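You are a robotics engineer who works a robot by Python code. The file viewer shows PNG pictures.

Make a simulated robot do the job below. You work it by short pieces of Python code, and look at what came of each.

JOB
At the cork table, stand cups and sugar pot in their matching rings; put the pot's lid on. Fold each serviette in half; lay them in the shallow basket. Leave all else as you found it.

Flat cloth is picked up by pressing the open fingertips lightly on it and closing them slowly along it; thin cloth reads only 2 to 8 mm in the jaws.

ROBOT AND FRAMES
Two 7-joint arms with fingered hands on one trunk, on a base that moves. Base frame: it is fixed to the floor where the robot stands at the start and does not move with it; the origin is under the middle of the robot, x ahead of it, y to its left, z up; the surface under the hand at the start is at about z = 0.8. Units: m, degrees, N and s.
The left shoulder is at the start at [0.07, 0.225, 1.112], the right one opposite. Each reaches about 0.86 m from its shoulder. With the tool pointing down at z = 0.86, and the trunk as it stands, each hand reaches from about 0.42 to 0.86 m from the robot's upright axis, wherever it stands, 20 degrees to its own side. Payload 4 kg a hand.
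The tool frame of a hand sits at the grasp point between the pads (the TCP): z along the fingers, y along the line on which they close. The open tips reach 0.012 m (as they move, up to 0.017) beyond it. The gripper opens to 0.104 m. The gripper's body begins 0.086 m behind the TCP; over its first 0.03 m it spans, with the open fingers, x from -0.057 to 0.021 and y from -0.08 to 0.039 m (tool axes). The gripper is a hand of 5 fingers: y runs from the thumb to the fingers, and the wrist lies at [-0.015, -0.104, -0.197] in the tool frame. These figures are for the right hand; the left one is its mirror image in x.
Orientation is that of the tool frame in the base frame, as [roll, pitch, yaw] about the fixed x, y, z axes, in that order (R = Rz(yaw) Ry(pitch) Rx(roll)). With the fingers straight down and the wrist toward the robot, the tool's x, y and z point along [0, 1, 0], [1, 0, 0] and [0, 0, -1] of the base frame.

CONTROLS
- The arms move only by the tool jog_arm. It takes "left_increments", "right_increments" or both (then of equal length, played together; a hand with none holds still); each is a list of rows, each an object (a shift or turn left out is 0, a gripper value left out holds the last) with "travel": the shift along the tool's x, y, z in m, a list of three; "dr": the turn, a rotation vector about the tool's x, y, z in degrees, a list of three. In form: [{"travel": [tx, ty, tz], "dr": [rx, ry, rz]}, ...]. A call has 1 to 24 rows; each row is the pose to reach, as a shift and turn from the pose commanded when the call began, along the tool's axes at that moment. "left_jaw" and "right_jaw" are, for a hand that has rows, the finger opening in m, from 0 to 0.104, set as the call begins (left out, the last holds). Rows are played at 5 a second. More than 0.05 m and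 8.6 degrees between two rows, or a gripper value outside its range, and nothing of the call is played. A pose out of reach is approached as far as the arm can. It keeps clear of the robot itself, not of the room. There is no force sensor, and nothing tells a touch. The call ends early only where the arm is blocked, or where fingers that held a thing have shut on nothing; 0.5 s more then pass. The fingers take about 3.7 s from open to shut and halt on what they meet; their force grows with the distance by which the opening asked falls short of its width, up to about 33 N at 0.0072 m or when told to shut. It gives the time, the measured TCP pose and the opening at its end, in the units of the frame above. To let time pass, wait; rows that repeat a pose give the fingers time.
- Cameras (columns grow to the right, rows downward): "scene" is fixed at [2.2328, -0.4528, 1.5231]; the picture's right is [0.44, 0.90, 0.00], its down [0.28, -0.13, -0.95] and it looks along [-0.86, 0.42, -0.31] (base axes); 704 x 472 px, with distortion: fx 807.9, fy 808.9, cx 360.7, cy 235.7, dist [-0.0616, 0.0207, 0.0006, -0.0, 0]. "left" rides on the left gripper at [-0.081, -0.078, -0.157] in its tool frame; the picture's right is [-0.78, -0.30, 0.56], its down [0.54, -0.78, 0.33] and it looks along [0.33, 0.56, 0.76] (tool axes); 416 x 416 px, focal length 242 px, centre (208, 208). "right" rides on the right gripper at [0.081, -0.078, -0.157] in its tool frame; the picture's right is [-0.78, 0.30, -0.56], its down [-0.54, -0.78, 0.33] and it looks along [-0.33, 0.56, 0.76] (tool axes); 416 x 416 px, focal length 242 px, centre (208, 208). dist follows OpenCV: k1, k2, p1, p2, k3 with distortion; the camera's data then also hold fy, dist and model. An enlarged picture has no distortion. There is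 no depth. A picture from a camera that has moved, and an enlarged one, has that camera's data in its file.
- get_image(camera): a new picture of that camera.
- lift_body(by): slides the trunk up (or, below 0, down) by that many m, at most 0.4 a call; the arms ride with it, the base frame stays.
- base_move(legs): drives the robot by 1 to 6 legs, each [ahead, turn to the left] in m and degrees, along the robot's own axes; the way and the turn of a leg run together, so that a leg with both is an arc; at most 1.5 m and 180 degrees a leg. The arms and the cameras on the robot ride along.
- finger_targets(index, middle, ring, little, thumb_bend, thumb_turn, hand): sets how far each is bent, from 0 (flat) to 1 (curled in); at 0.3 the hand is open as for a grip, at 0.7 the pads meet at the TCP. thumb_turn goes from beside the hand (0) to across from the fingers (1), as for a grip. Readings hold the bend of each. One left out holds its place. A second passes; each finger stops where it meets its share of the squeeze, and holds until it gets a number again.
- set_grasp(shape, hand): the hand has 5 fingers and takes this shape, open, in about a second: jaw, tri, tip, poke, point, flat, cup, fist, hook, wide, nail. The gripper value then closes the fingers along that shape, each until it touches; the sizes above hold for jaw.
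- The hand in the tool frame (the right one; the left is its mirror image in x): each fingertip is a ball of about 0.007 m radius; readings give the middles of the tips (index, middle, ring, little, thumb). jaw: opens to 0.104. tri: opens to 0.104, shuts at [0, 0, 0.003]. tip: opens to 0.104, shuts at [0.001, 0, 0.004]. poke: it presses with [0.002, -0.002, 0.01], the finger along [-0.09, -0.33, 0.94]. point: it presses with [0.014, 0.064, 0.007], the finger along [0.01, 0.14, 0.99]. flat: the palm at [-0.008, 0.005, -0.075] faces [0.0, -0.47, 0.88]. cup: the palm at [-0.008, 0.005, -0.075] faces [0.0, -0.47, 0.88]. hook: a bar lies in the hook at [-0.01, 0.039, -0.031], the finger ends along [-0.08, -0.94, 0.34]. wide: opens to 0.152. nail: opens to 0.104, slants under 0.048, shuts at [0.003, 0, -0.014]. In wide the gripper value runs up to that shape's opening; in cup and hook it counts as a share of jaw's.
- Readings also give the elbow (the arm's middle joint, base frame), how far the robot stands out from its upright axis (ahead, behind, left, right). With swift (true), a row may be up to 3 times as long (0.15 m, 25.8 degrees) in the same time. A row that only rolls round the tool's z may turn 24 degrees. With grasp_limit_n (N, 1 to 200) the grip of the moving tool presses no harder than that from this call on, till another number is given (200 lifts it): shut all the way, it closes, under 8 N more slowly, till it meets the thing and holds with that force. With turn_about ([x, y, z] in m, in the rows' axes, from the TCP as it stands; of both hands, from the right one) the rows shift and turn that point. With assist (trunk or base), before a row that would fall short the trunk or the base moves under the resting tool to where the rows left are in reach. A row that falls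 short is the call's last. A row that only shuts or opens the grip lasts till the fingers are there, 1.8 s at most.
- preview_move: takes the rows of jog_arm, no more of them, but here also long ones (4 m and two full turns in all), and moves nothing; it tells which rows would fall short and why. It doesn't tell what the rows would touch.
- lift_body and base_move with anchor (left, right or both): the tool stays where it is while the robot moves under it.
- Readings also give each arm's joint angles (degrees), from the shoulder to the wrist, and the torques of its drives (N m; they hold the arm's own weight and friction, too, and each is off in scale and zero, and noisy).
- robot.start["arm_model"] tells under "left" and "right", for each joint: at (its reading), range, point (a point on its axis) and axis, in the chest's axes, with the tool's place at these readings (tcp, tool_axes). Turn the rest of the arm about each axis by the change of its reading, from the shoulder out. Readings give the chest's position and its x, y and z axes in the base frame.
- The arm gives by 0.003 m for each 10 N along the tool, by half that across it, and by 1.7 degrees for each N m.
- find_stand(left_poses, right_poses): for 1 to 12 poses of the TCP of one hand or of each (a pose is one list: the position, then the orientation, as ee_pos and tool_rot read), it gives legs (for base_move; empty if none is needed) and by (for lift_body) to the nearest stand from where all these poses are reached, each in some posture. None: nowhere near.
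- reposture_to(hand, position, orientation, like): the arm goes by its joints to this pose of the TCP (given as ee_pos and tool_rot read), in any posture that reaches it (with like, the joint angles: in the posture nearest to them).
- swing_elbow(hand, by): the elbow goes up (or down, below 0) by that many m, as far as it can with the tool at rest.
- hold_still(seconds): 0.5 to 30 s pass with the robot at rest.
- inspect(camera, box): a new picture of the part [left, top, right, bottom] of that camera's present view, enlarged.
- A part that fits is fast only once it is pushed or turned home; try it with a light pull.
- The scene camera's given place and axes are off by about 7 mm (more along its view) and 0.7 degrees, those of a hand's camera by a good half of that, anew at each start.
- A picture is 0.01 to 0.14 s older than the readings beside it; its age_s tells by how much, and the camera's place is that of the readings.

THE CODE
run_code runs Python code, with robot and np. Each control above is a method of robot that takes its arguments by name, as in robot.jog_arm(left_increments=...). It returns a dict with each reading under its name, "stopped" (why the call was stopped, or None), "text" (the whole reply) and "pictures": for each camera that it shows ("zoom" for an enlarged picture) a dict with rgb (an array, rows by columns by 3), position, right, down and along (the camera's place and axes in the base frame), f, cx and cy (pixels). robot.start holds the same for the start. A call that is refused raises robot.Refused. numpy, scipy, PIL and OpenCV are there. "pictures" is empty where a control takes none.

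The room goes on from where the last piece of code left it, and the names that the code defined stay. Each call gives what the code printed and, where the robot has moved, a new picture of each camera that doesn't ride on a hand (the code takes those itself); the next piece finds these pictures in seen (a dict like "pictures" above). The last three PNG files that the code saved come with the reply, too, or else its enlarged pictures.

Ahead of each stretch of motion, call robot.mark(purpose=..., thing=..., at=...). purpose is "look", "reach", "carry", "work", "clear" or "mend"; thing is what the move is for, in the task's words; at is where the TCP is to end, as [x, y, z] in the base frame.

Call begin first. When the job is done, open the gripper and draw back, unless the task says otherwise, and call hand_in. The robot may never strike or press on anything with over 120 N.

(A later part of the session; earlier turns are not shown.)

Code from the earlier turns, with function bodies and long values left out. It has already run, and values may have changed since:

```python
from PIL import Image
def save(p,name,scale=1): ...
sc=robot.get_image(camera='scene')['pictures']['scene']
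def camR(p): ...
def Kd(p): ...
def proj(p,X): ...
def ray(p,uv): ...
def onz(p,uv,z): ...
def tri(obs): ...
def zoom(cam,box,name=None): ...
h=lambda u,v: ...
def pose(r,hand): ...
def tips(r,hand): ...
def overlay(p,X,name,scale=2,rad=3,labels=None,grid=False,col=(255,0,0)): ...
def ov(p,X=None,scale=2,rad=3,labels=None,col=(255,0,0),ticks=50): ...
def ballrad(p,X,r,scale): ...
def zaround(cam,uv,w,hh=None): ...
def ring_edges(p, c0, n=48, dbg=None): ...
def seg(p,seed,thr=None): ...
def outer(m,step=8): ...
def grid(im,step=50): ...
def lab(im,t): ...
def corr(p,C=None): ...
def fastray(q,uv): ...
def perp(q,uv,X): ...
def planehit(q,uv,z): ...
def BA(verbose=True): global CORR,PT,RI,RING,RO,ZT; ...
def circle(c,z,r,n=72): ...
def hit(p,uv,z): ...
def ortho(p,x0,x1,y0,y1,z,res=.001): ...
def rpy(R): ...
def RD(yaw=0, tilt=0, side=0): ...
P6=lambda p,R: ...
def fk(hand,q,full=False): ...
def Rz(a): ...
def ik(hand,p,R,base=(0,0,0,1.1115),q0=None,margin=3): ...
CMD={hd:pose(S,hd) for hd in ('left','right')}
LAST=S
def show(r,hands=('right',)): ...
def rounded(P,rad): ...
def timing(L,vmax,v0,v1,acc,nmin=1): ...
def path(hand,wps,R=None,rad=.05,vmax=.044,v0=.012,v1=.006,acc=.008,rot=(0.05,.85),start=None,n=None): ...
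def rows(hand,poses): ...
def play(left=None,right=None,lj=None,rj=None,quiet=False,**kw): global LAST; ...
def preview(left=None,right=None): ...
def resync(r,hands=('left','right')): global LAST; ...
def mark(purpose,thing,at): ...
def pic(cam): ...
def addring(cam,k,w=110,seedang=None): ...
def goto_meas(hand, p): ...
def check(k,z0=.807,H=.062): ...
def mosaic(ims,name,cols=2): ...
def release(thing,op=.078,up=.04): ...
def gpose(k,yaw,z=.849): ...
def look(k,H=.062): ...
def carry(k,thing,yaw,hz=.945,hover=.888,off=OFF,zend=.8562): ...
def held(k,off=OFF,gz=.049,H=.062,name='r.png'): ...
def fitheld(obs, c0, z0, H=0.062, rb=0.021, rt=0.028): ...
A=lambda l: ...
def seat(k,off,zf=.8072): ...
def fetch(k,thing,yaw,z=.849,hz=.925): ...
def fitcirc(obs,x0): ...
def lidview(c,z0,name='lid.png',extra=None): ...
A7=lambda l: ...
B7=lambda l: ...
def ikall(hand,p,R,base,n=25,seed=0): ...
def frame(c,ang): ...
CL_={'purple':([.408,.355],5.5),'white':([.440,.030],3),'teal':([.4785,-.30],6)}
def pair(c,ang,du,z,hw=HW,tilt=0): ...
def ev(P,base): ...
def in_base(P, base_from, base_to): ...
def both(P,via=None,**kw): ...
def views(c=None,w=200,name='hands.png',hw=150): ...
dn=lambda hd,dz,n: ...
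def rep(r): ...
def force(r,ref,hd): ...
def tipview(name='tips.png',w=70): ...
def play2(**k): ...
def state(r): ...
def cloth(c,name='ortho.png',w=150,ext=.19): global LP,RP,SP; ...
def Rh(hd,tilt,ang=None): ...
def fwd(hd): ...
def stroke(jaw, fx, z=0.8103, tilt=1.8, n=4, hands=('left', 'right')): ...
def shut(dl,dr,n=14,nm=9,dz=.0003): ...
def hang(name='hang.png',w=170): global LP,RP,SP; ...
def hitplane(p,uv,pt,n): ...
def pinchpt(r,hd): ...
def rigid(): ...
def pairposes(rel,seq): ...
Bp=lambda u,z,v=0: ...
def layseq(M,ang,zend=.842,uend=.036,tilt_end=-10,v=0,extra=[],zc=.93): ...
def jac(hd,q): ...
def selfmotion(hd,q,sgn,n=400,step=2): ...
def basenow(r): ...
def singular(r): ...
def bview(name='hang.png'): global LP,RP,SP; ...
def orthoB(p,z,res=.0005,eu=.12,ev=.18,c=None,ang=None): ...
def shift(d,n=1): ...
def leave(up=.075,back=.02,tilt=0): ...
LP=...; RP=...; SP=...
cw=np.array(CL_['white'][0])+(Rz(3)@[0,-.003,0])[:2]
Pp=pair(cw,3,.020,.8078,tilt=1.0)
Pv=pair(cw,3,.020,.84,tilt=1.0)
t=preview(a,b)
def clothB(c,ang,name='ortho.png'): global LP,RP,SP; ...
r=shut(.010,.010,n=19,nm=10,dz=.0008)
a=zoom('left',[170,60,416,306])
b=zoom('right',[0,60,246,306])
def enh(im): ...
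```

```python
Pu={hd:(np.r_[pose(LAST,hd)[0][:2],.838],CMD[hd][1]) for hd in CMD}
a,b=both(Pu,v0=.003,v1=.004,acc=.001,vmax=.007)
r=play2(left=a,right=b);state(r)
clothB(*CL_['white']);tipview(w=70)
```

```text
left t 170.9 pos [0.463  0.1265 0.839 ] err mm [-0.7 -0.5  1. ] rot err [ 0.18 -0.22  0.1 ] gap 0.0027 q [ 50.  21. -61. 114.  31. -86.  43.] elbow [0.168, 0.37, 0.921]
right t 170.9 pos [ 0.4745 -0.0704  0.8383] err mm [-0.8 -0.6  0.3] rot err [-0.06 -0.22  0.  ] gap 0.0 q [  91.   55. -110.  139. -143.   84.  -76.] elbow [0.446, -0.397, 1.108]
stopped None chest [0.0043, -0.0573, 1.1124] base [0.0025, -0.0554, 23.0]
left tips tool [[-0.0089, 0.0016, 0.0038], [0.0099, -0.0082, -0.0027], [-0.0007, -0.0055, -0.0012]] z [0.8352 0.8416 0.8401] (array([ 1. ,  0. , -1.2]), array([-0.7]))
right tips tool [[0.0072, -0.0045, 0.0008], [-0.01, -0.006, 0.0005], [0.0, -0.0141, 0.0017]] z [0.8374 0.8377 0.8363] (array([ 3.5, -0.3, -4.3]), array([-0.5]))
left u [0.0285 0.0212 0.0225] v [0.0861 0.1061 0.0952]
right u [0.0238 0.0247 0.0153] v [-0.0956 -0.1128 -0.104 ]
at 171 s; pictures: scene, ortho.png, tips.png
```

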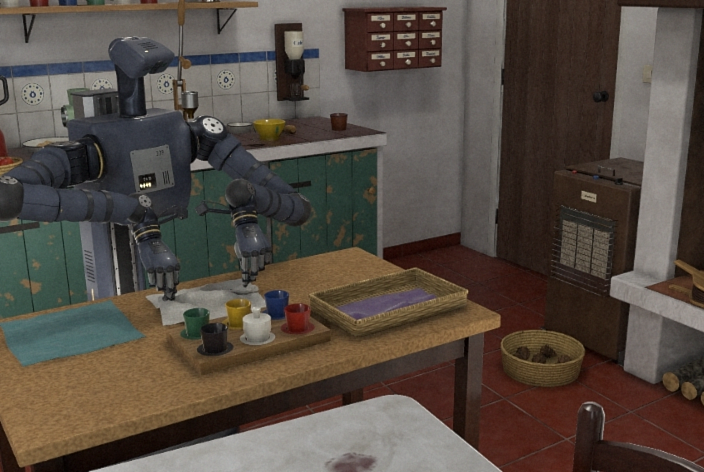

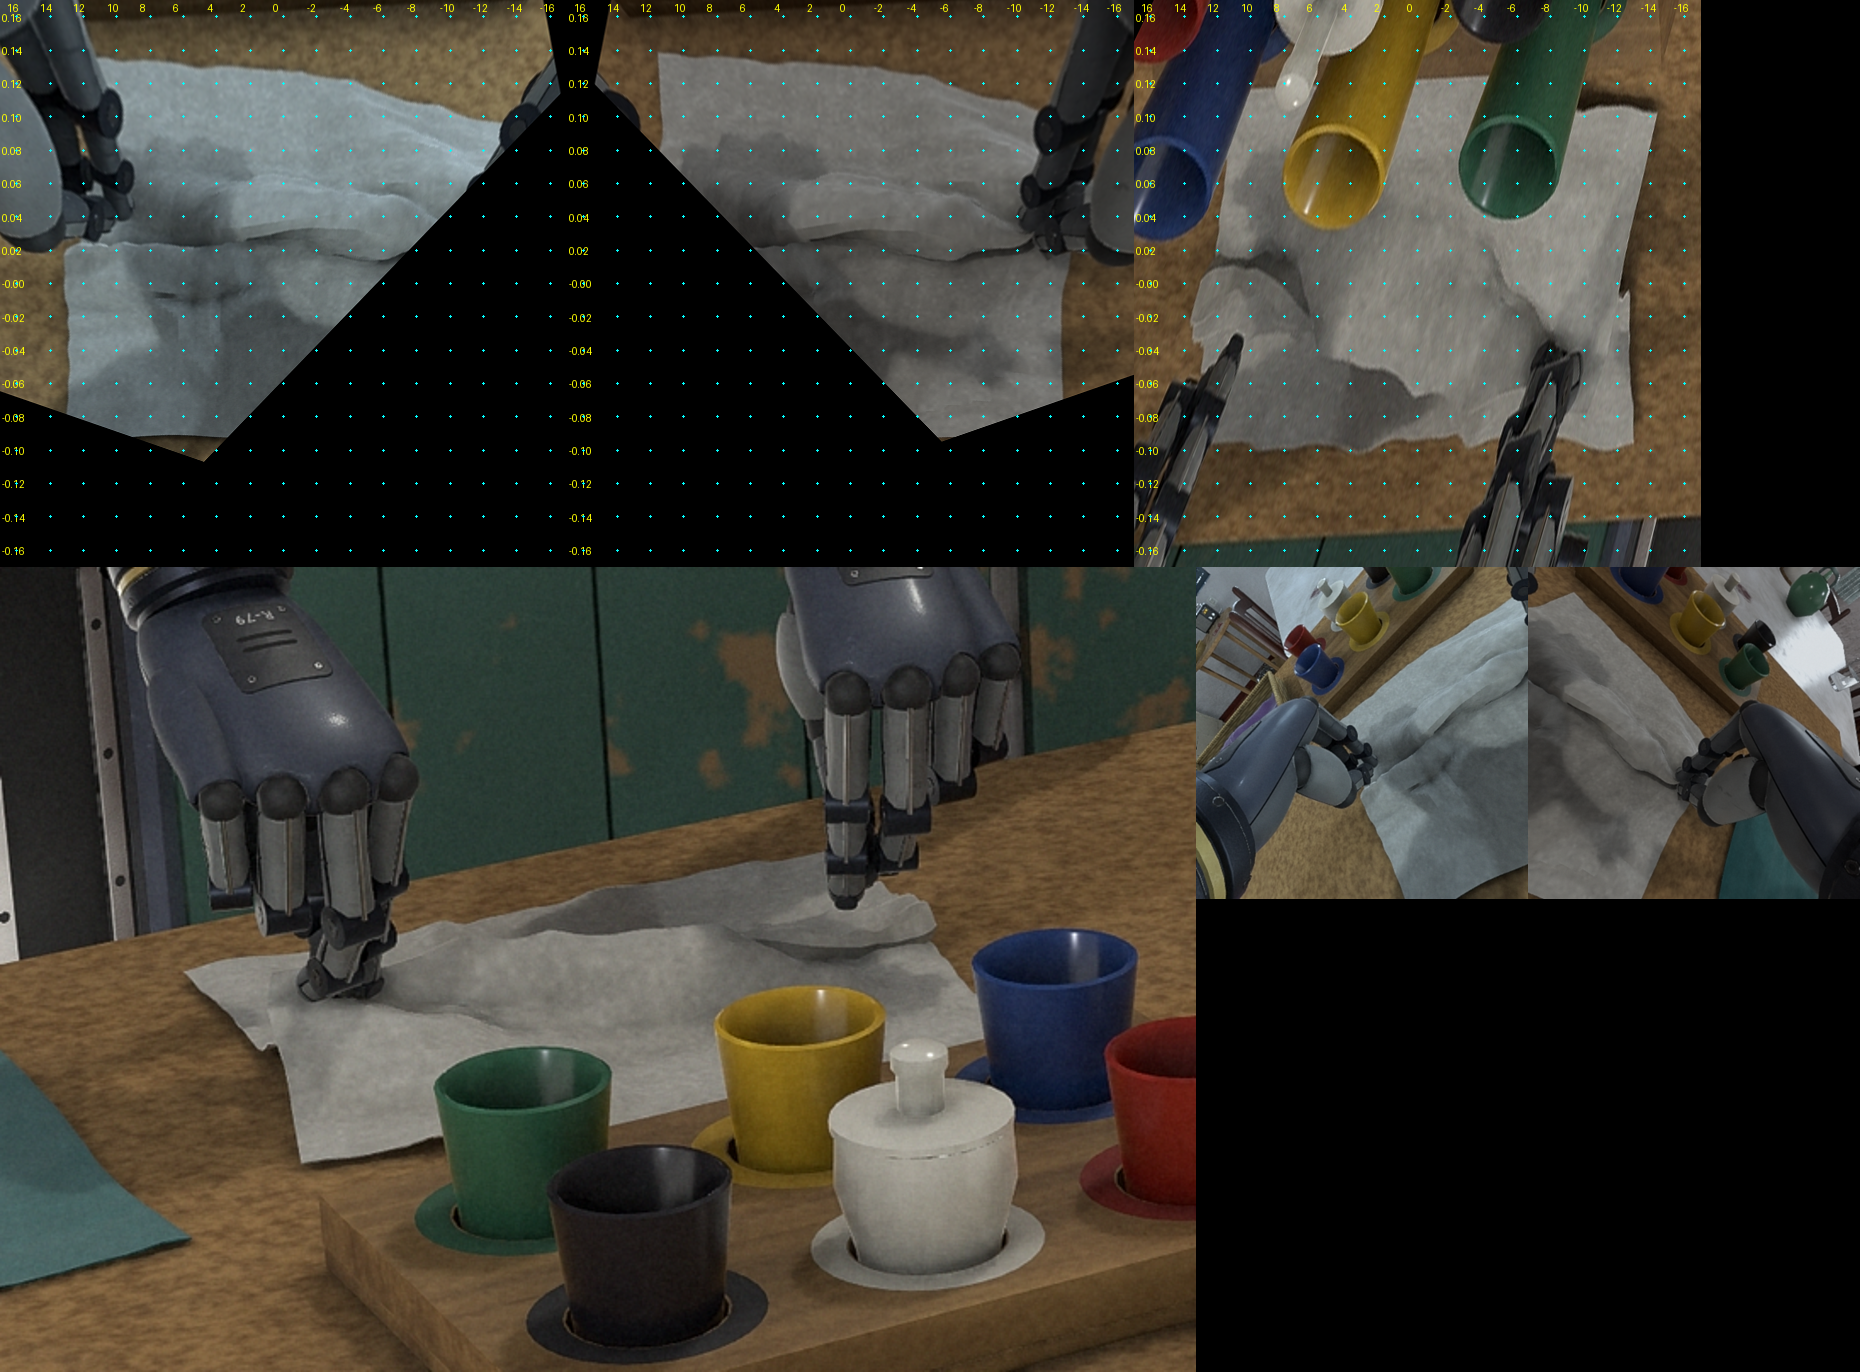

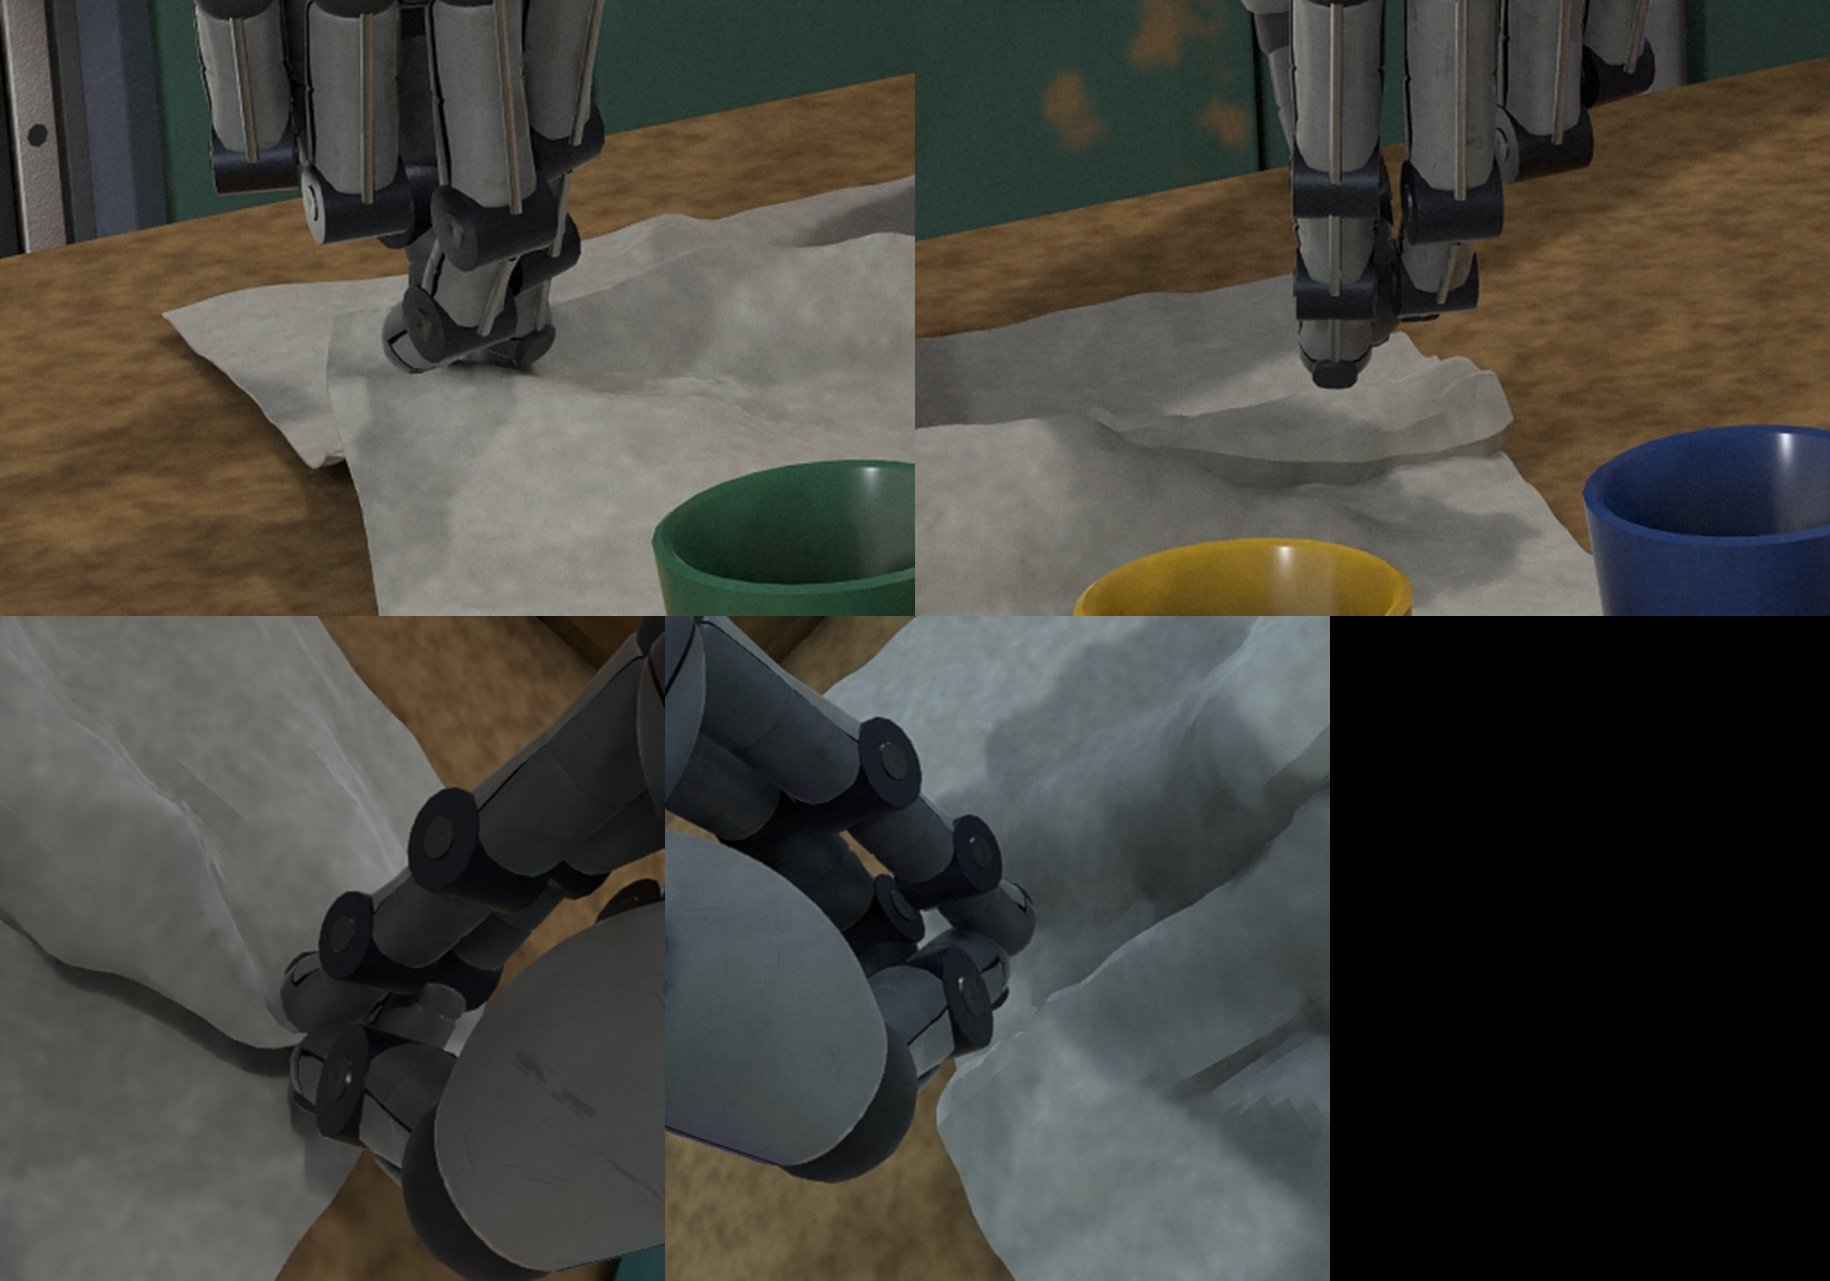

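```python
c,ang=CL_['white']
clothB(c,ang)
hang()
tipview()
state(LAST)
print(CMD)
```

```text
left u [0.0285 0.0212 0.0225] v [0.0861 0.1061 0.0952]
right u [0.0238 0.0247 0.0153] v [-0.0956 -0.1128 -0.104 ]
left tips tool [[-0.0089, 0.0016, 0.0038], [0.0099, -0.0082, -0.0027], [-0.0007, -0.0055, -0.0012]] z [0.8352 0.8416 0.8401] (array([ 1. ,  0. , -1.2]), array([-0.7]))
right tips tool [[0.0072, -0.0045, 0.0008], [-0.01, -0.006, 0.0005], [0.0, -0.0141, 0.0017]] z [0.8374 0.8377 0.8363] (array([ 3.5, -0.3, -4.3]), array([-0.5]))
{'left': (array([0.4637, 0.127 , 0.838 ]), array([[ 0.0872,  0.996 ,  0.0174],
       [ 0.9962, -0.0871, -0.0015],
       [ 0.    ,  0.0175, -0.9998]])), 'right': (array([ 0.4753, -0.0698,  0.838 ]), array([[-0.1908,  0.9815,  0.0171],
       [ 0.9816,  0.1908,  0.0033],
       [ 0.    ,  0.0175, -0.9998]]))}
at 171 s; pictures: ortho.png, hang.png, tips.png
```

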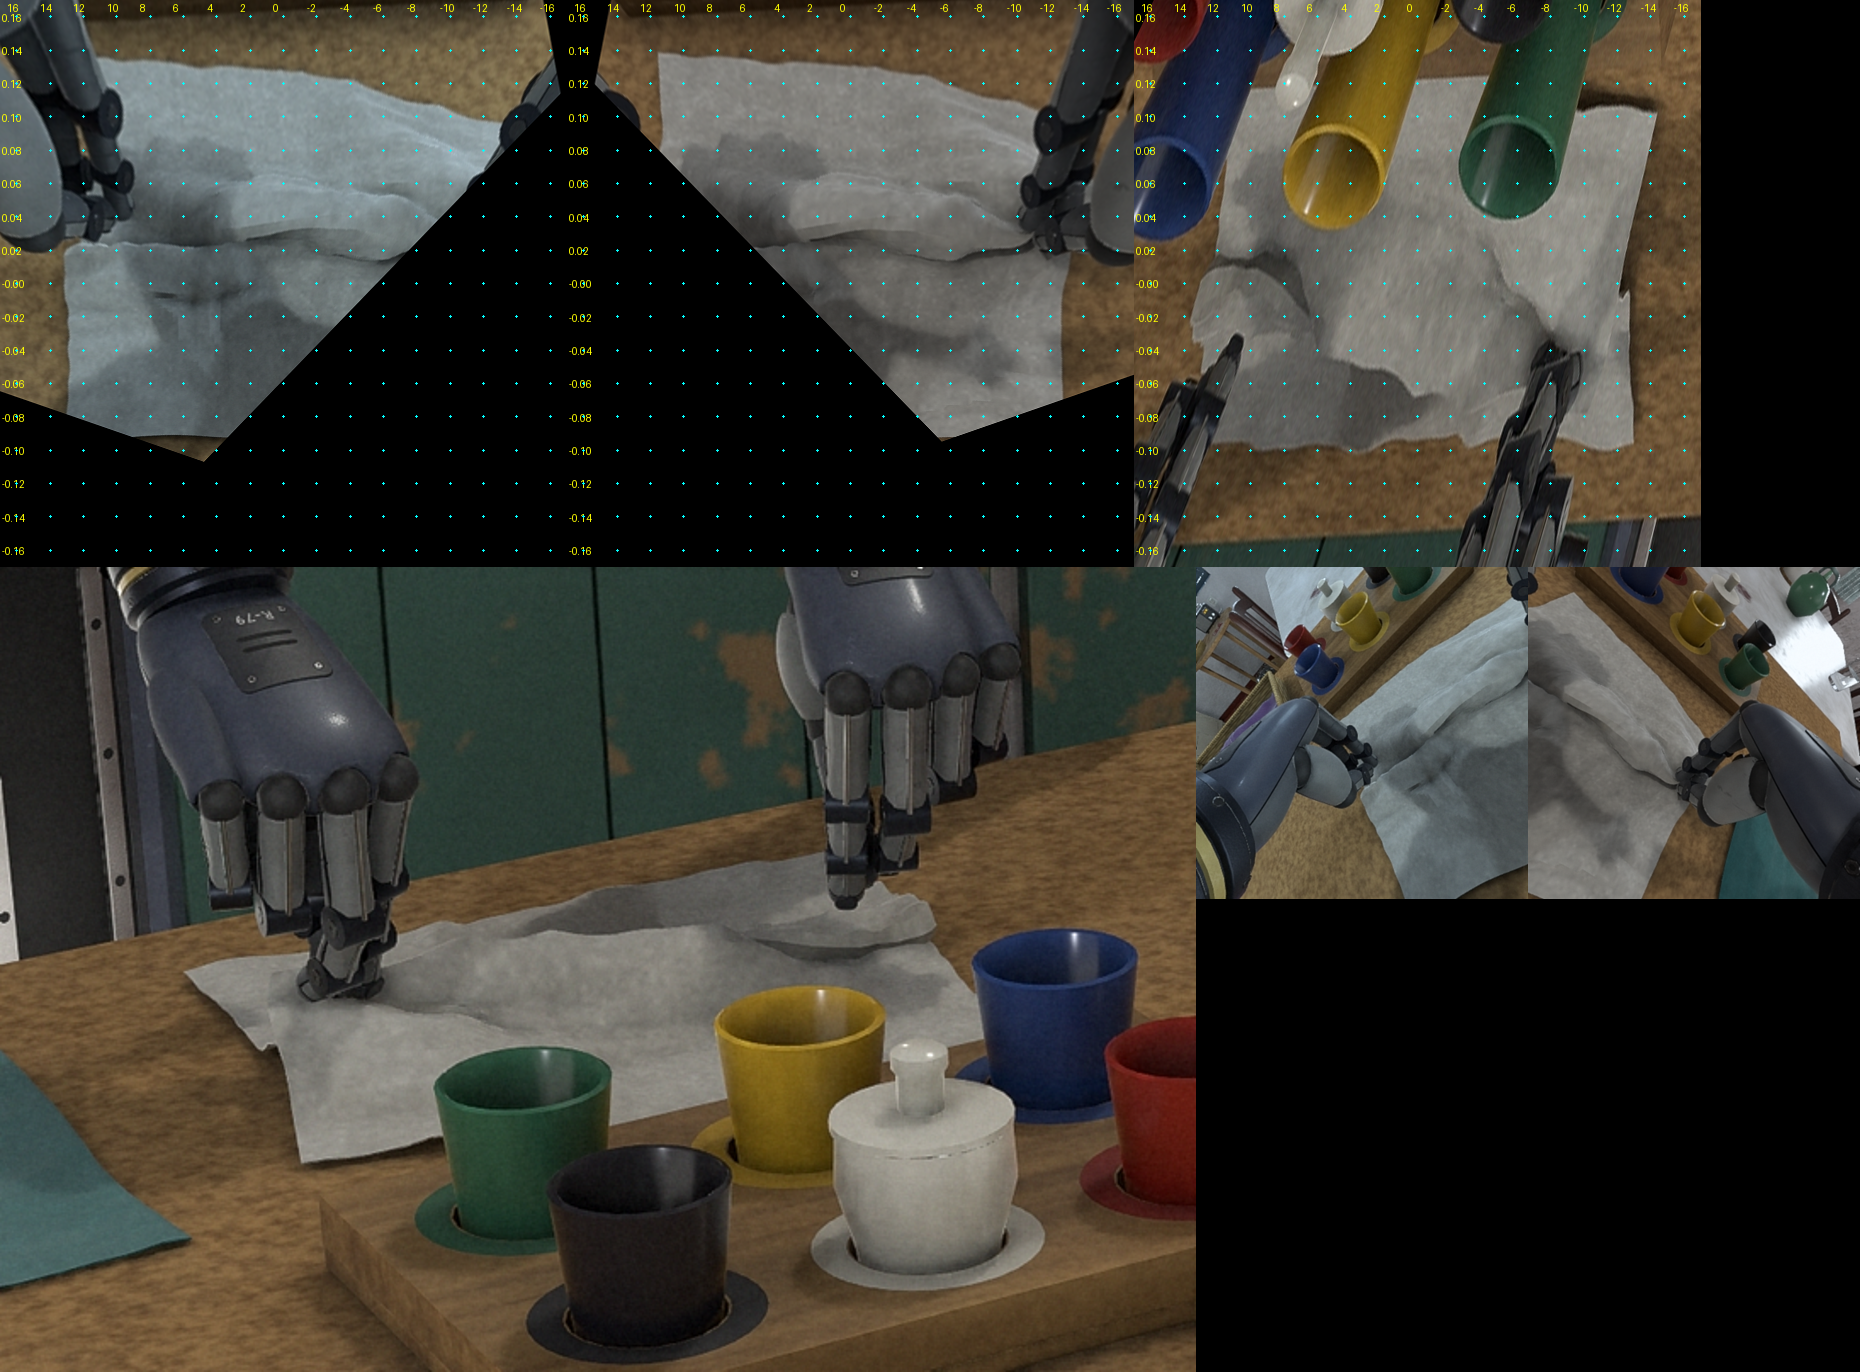

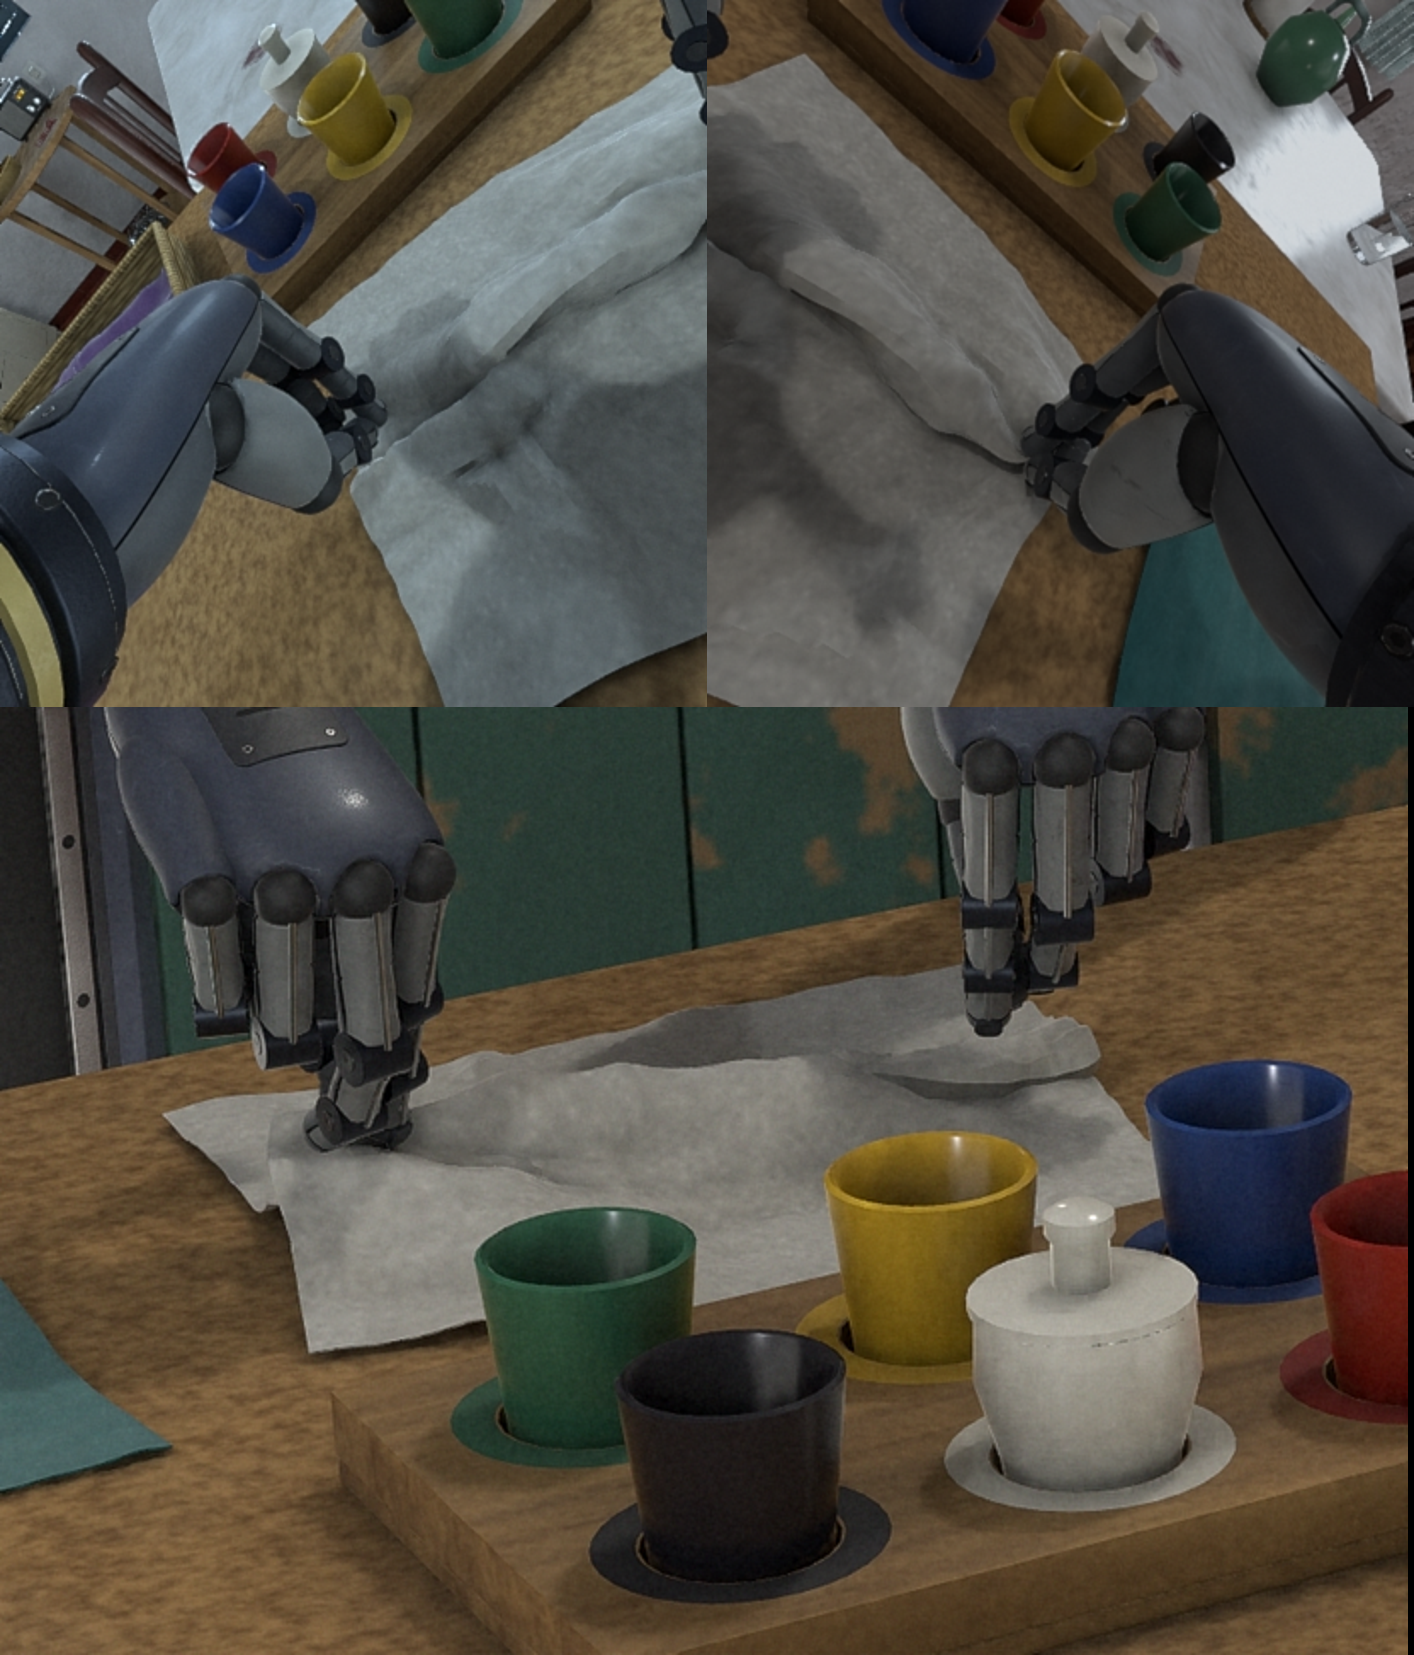

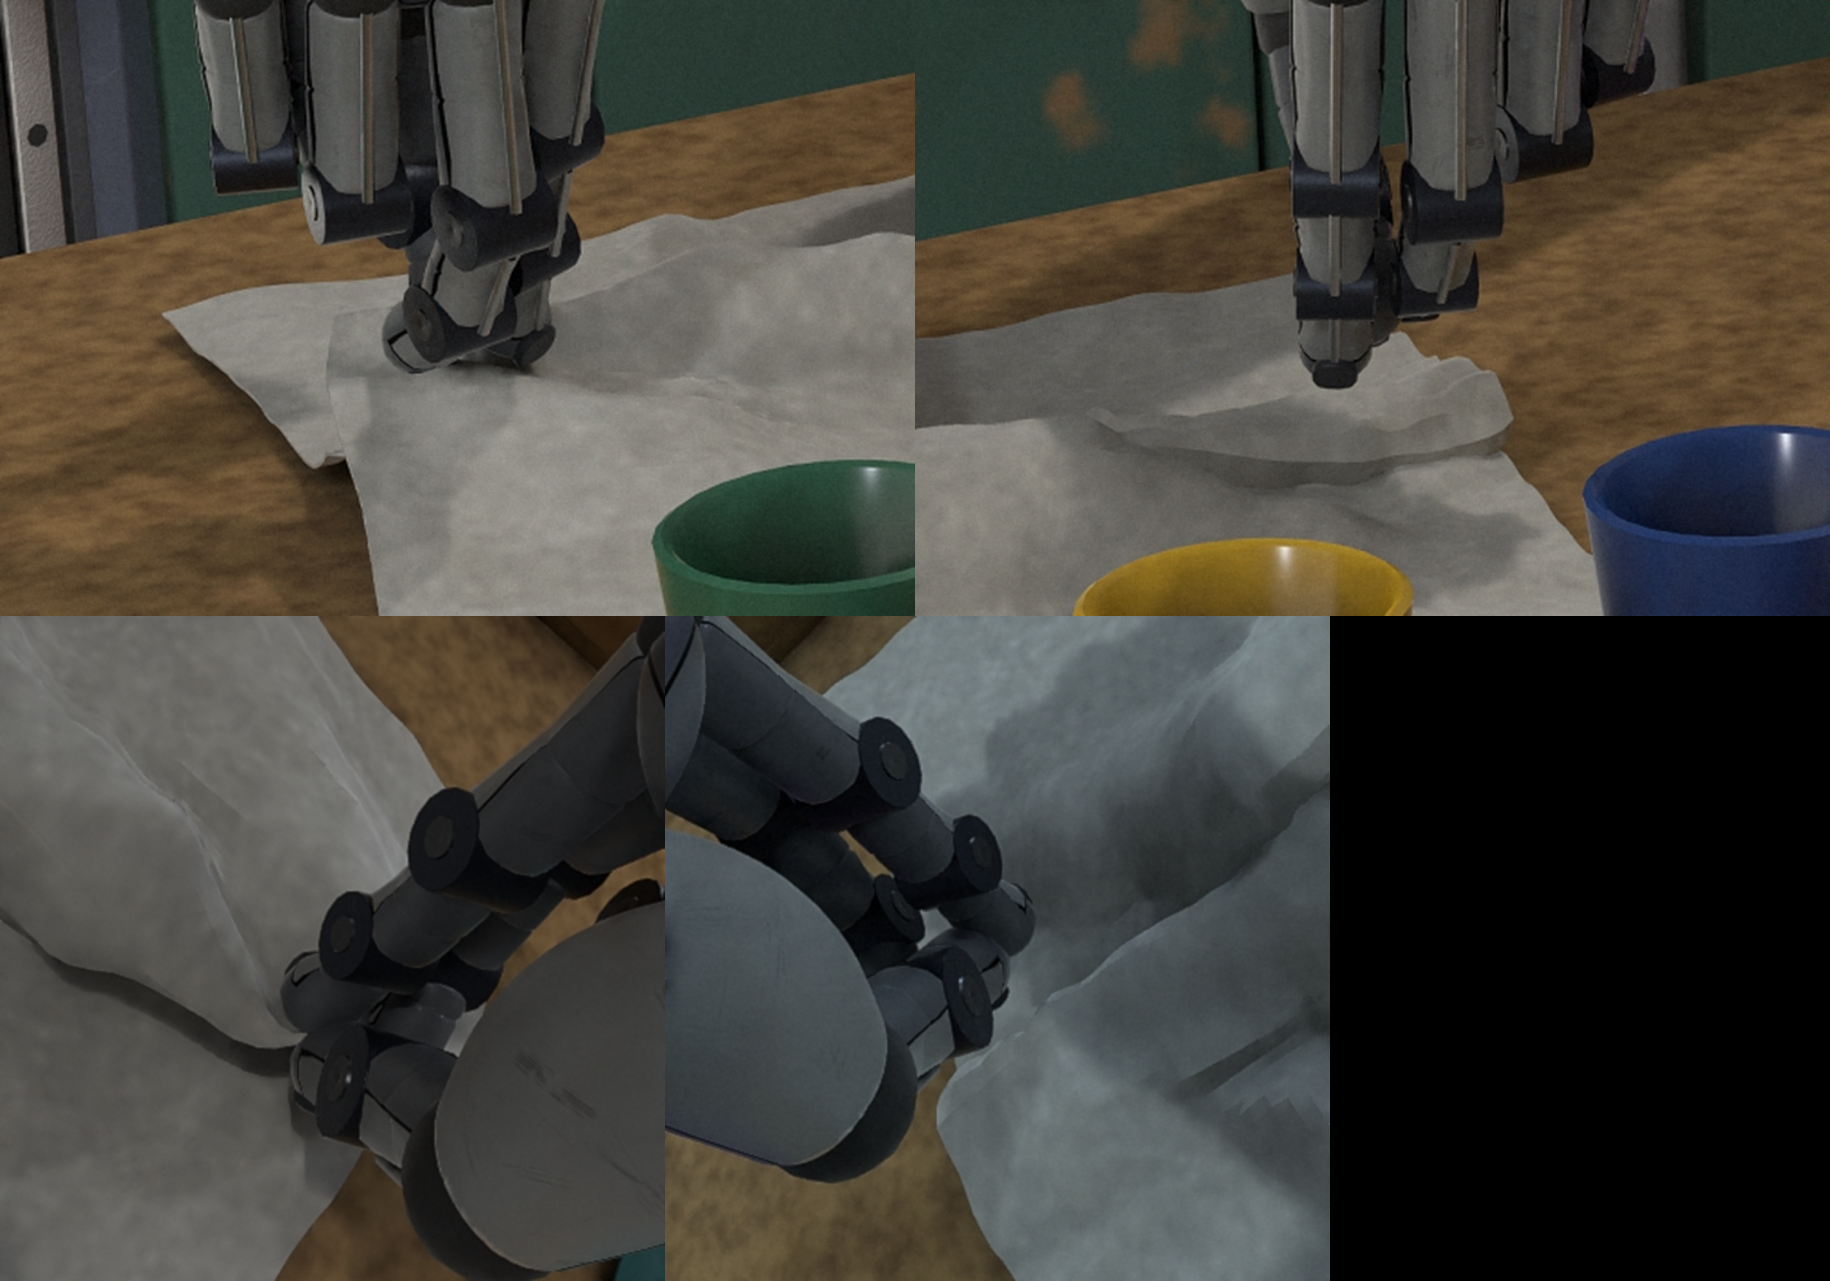

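```python
o=np.r_[c,0];u_,v_=Rz(ang)@[1,0,0],Rz(ang)@[0,1,0]
W=lambda u,v,z:o+u*u_+v*v_+[0,0,z]
A1=zaround('scene',proj(corr(sc),W(.02,.08,.81))[0],70)
A2=zaround('left',proj(corr(LP),W(.02,.07,.81))[0],130)
A3=zaround('right',proj(corr(RP),W(.02,.06,.81))[0],110)
A4=zaround('scene',proj(corr(sc),W(.02,-.11,.81))[0],80)
def cs(p,s=1.4):
    a=np.asarray(p['rgb']).astype(float);g=a.mean(2);lo,hi=np.percentile(g,[3,99.5])
    im=Image.fromarray(np.clip((a-lo)/(hi-lo)*255,0,255).astype(np.uint8));return im.resize((int(im.width*s),int(im.height*s)),Image.LANCZOS)
print([p['rgb'].shape for p in (A1,A2,A3,A4)])
mosaic([cs(A1,1.3),cs(A4,1.3),cs(A2,2),cs(A3,2)],'z.png')
```

```text
[(474, 704, 3), (416, 416, 3), (416, 416, 3), (474, 704, 3)]
at 171 s; pictures: z.png
```

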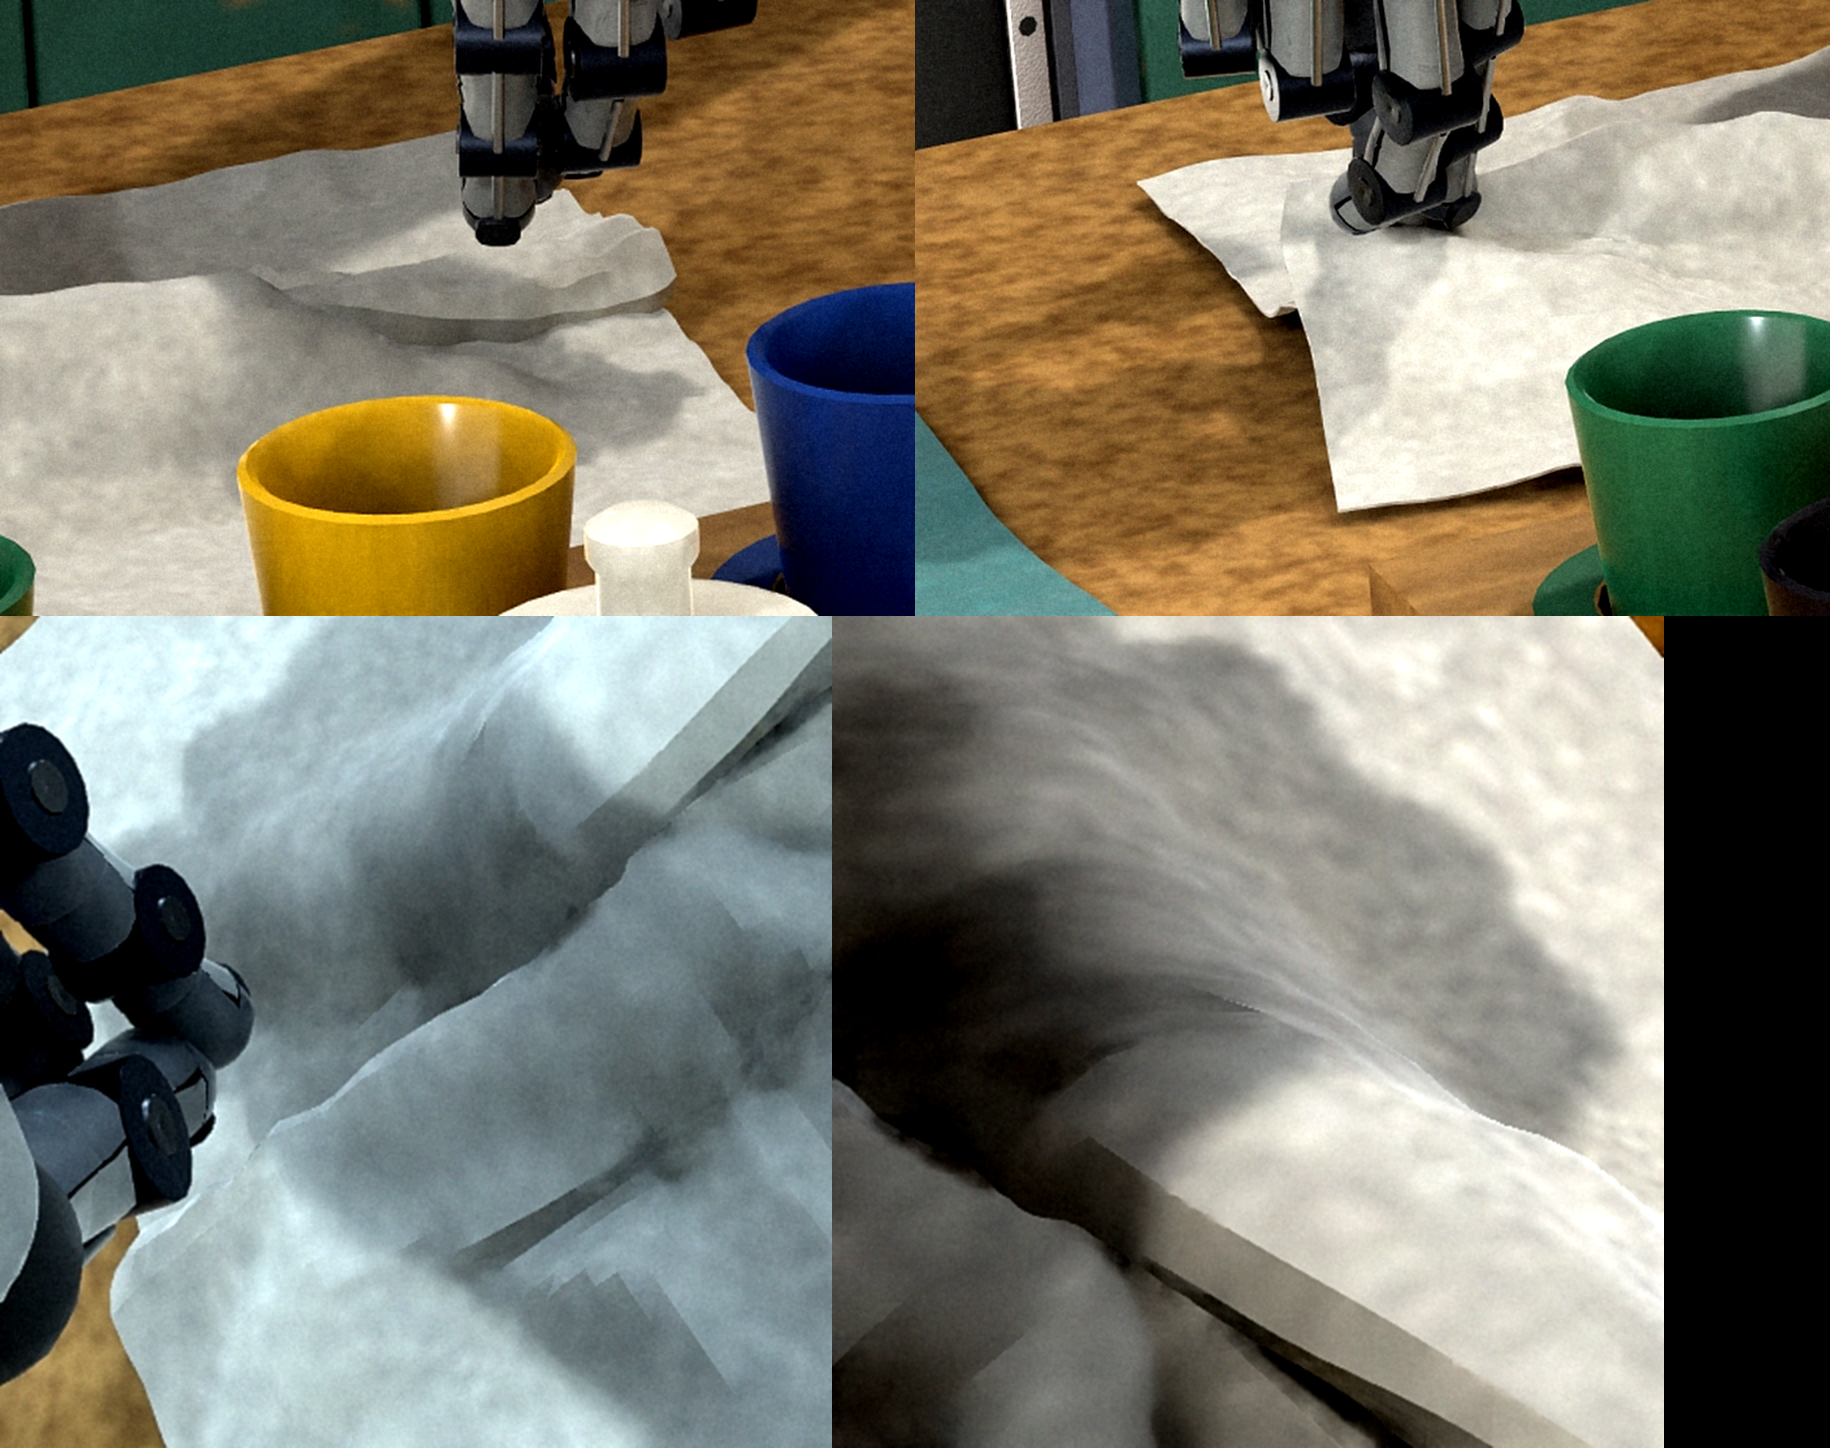

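```python
f=Rz(-5)@[1,0,0]
th=W(.010,.098,0);P1=th+f*.037
p0,R0=CMD['left']
sm=lambda x:(lambda u:u*u*(3-2*u))(np.clip(x,0,1))
seq=[]
for i in range(1,13):
    s=sm(i/9);z=p0[2]+(.812-p0[2])*sm((i-3)/9)
    q=p0+(P1-p0)*s;q[2]=z
    seq.append((q,RD(-5,1+4*s)))
for i in range(1,8):
    q=P1-u_*.031*sm(i/7);q[2]=.812;seq.append((q,RD(-5,5)))
mark('mend','white serviette',seq[-1][0])
print(preview(seq,None))
r=play2(left=seq,lj=.06);state(r)
clothB(c,ang);tipview()
```

```text
every row is in reach
left fingertips at the last pose, as now bent (base frame): [[0.45, 0.114, 0.81], [0.442, 0.134, 0.814], [0.442, 0.149, 0.88], [0.443, 0.161, 0.885], [0.443, 0.123, 0.813]]
left t 175.2 pos [0.4501 0.1228 0.8138] err mm [-0.7 -0.7  1.8] rot err [ 0.2  -0.02  0.1 ] gap 0.0602 q [ 46.  24. -64. 117.  25. -81.  46.] elbow [0.144, 0.376, 0.904]
stopped None chest [0.0044, -0.0575, 1.1118] base [0.0025, -0.0554, 23.0]
left tips tool [[-0.0086, 0.0371, 0.0032], [0.009, 0.0363, 0.0046], [-0.0001, -0.0389, 0.0024]] z [0.8138 0.8124 0.808 ] (array([ 4.9, -2.5,  0.3]), array([4.]))
right tips tool [[0.0068, -0.0048, 0.0014], [-0.01, -0.006, 0.0005], [0.0, -0.0141, 0.0017]] z [0.8369 0.8378 0.8364] (array([ 3.1,  0.1, -4.5]), array([-1.2]))
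left u [ 0.0506  0.0524 -0.0232] v [0.0785 0.096  0.0974]
right u [0.023  0.0242 0.0148] v [-0.0959 -0.1127 -0.1039]
at 175 s; pictures: scene, ortho.png, tips.png
```

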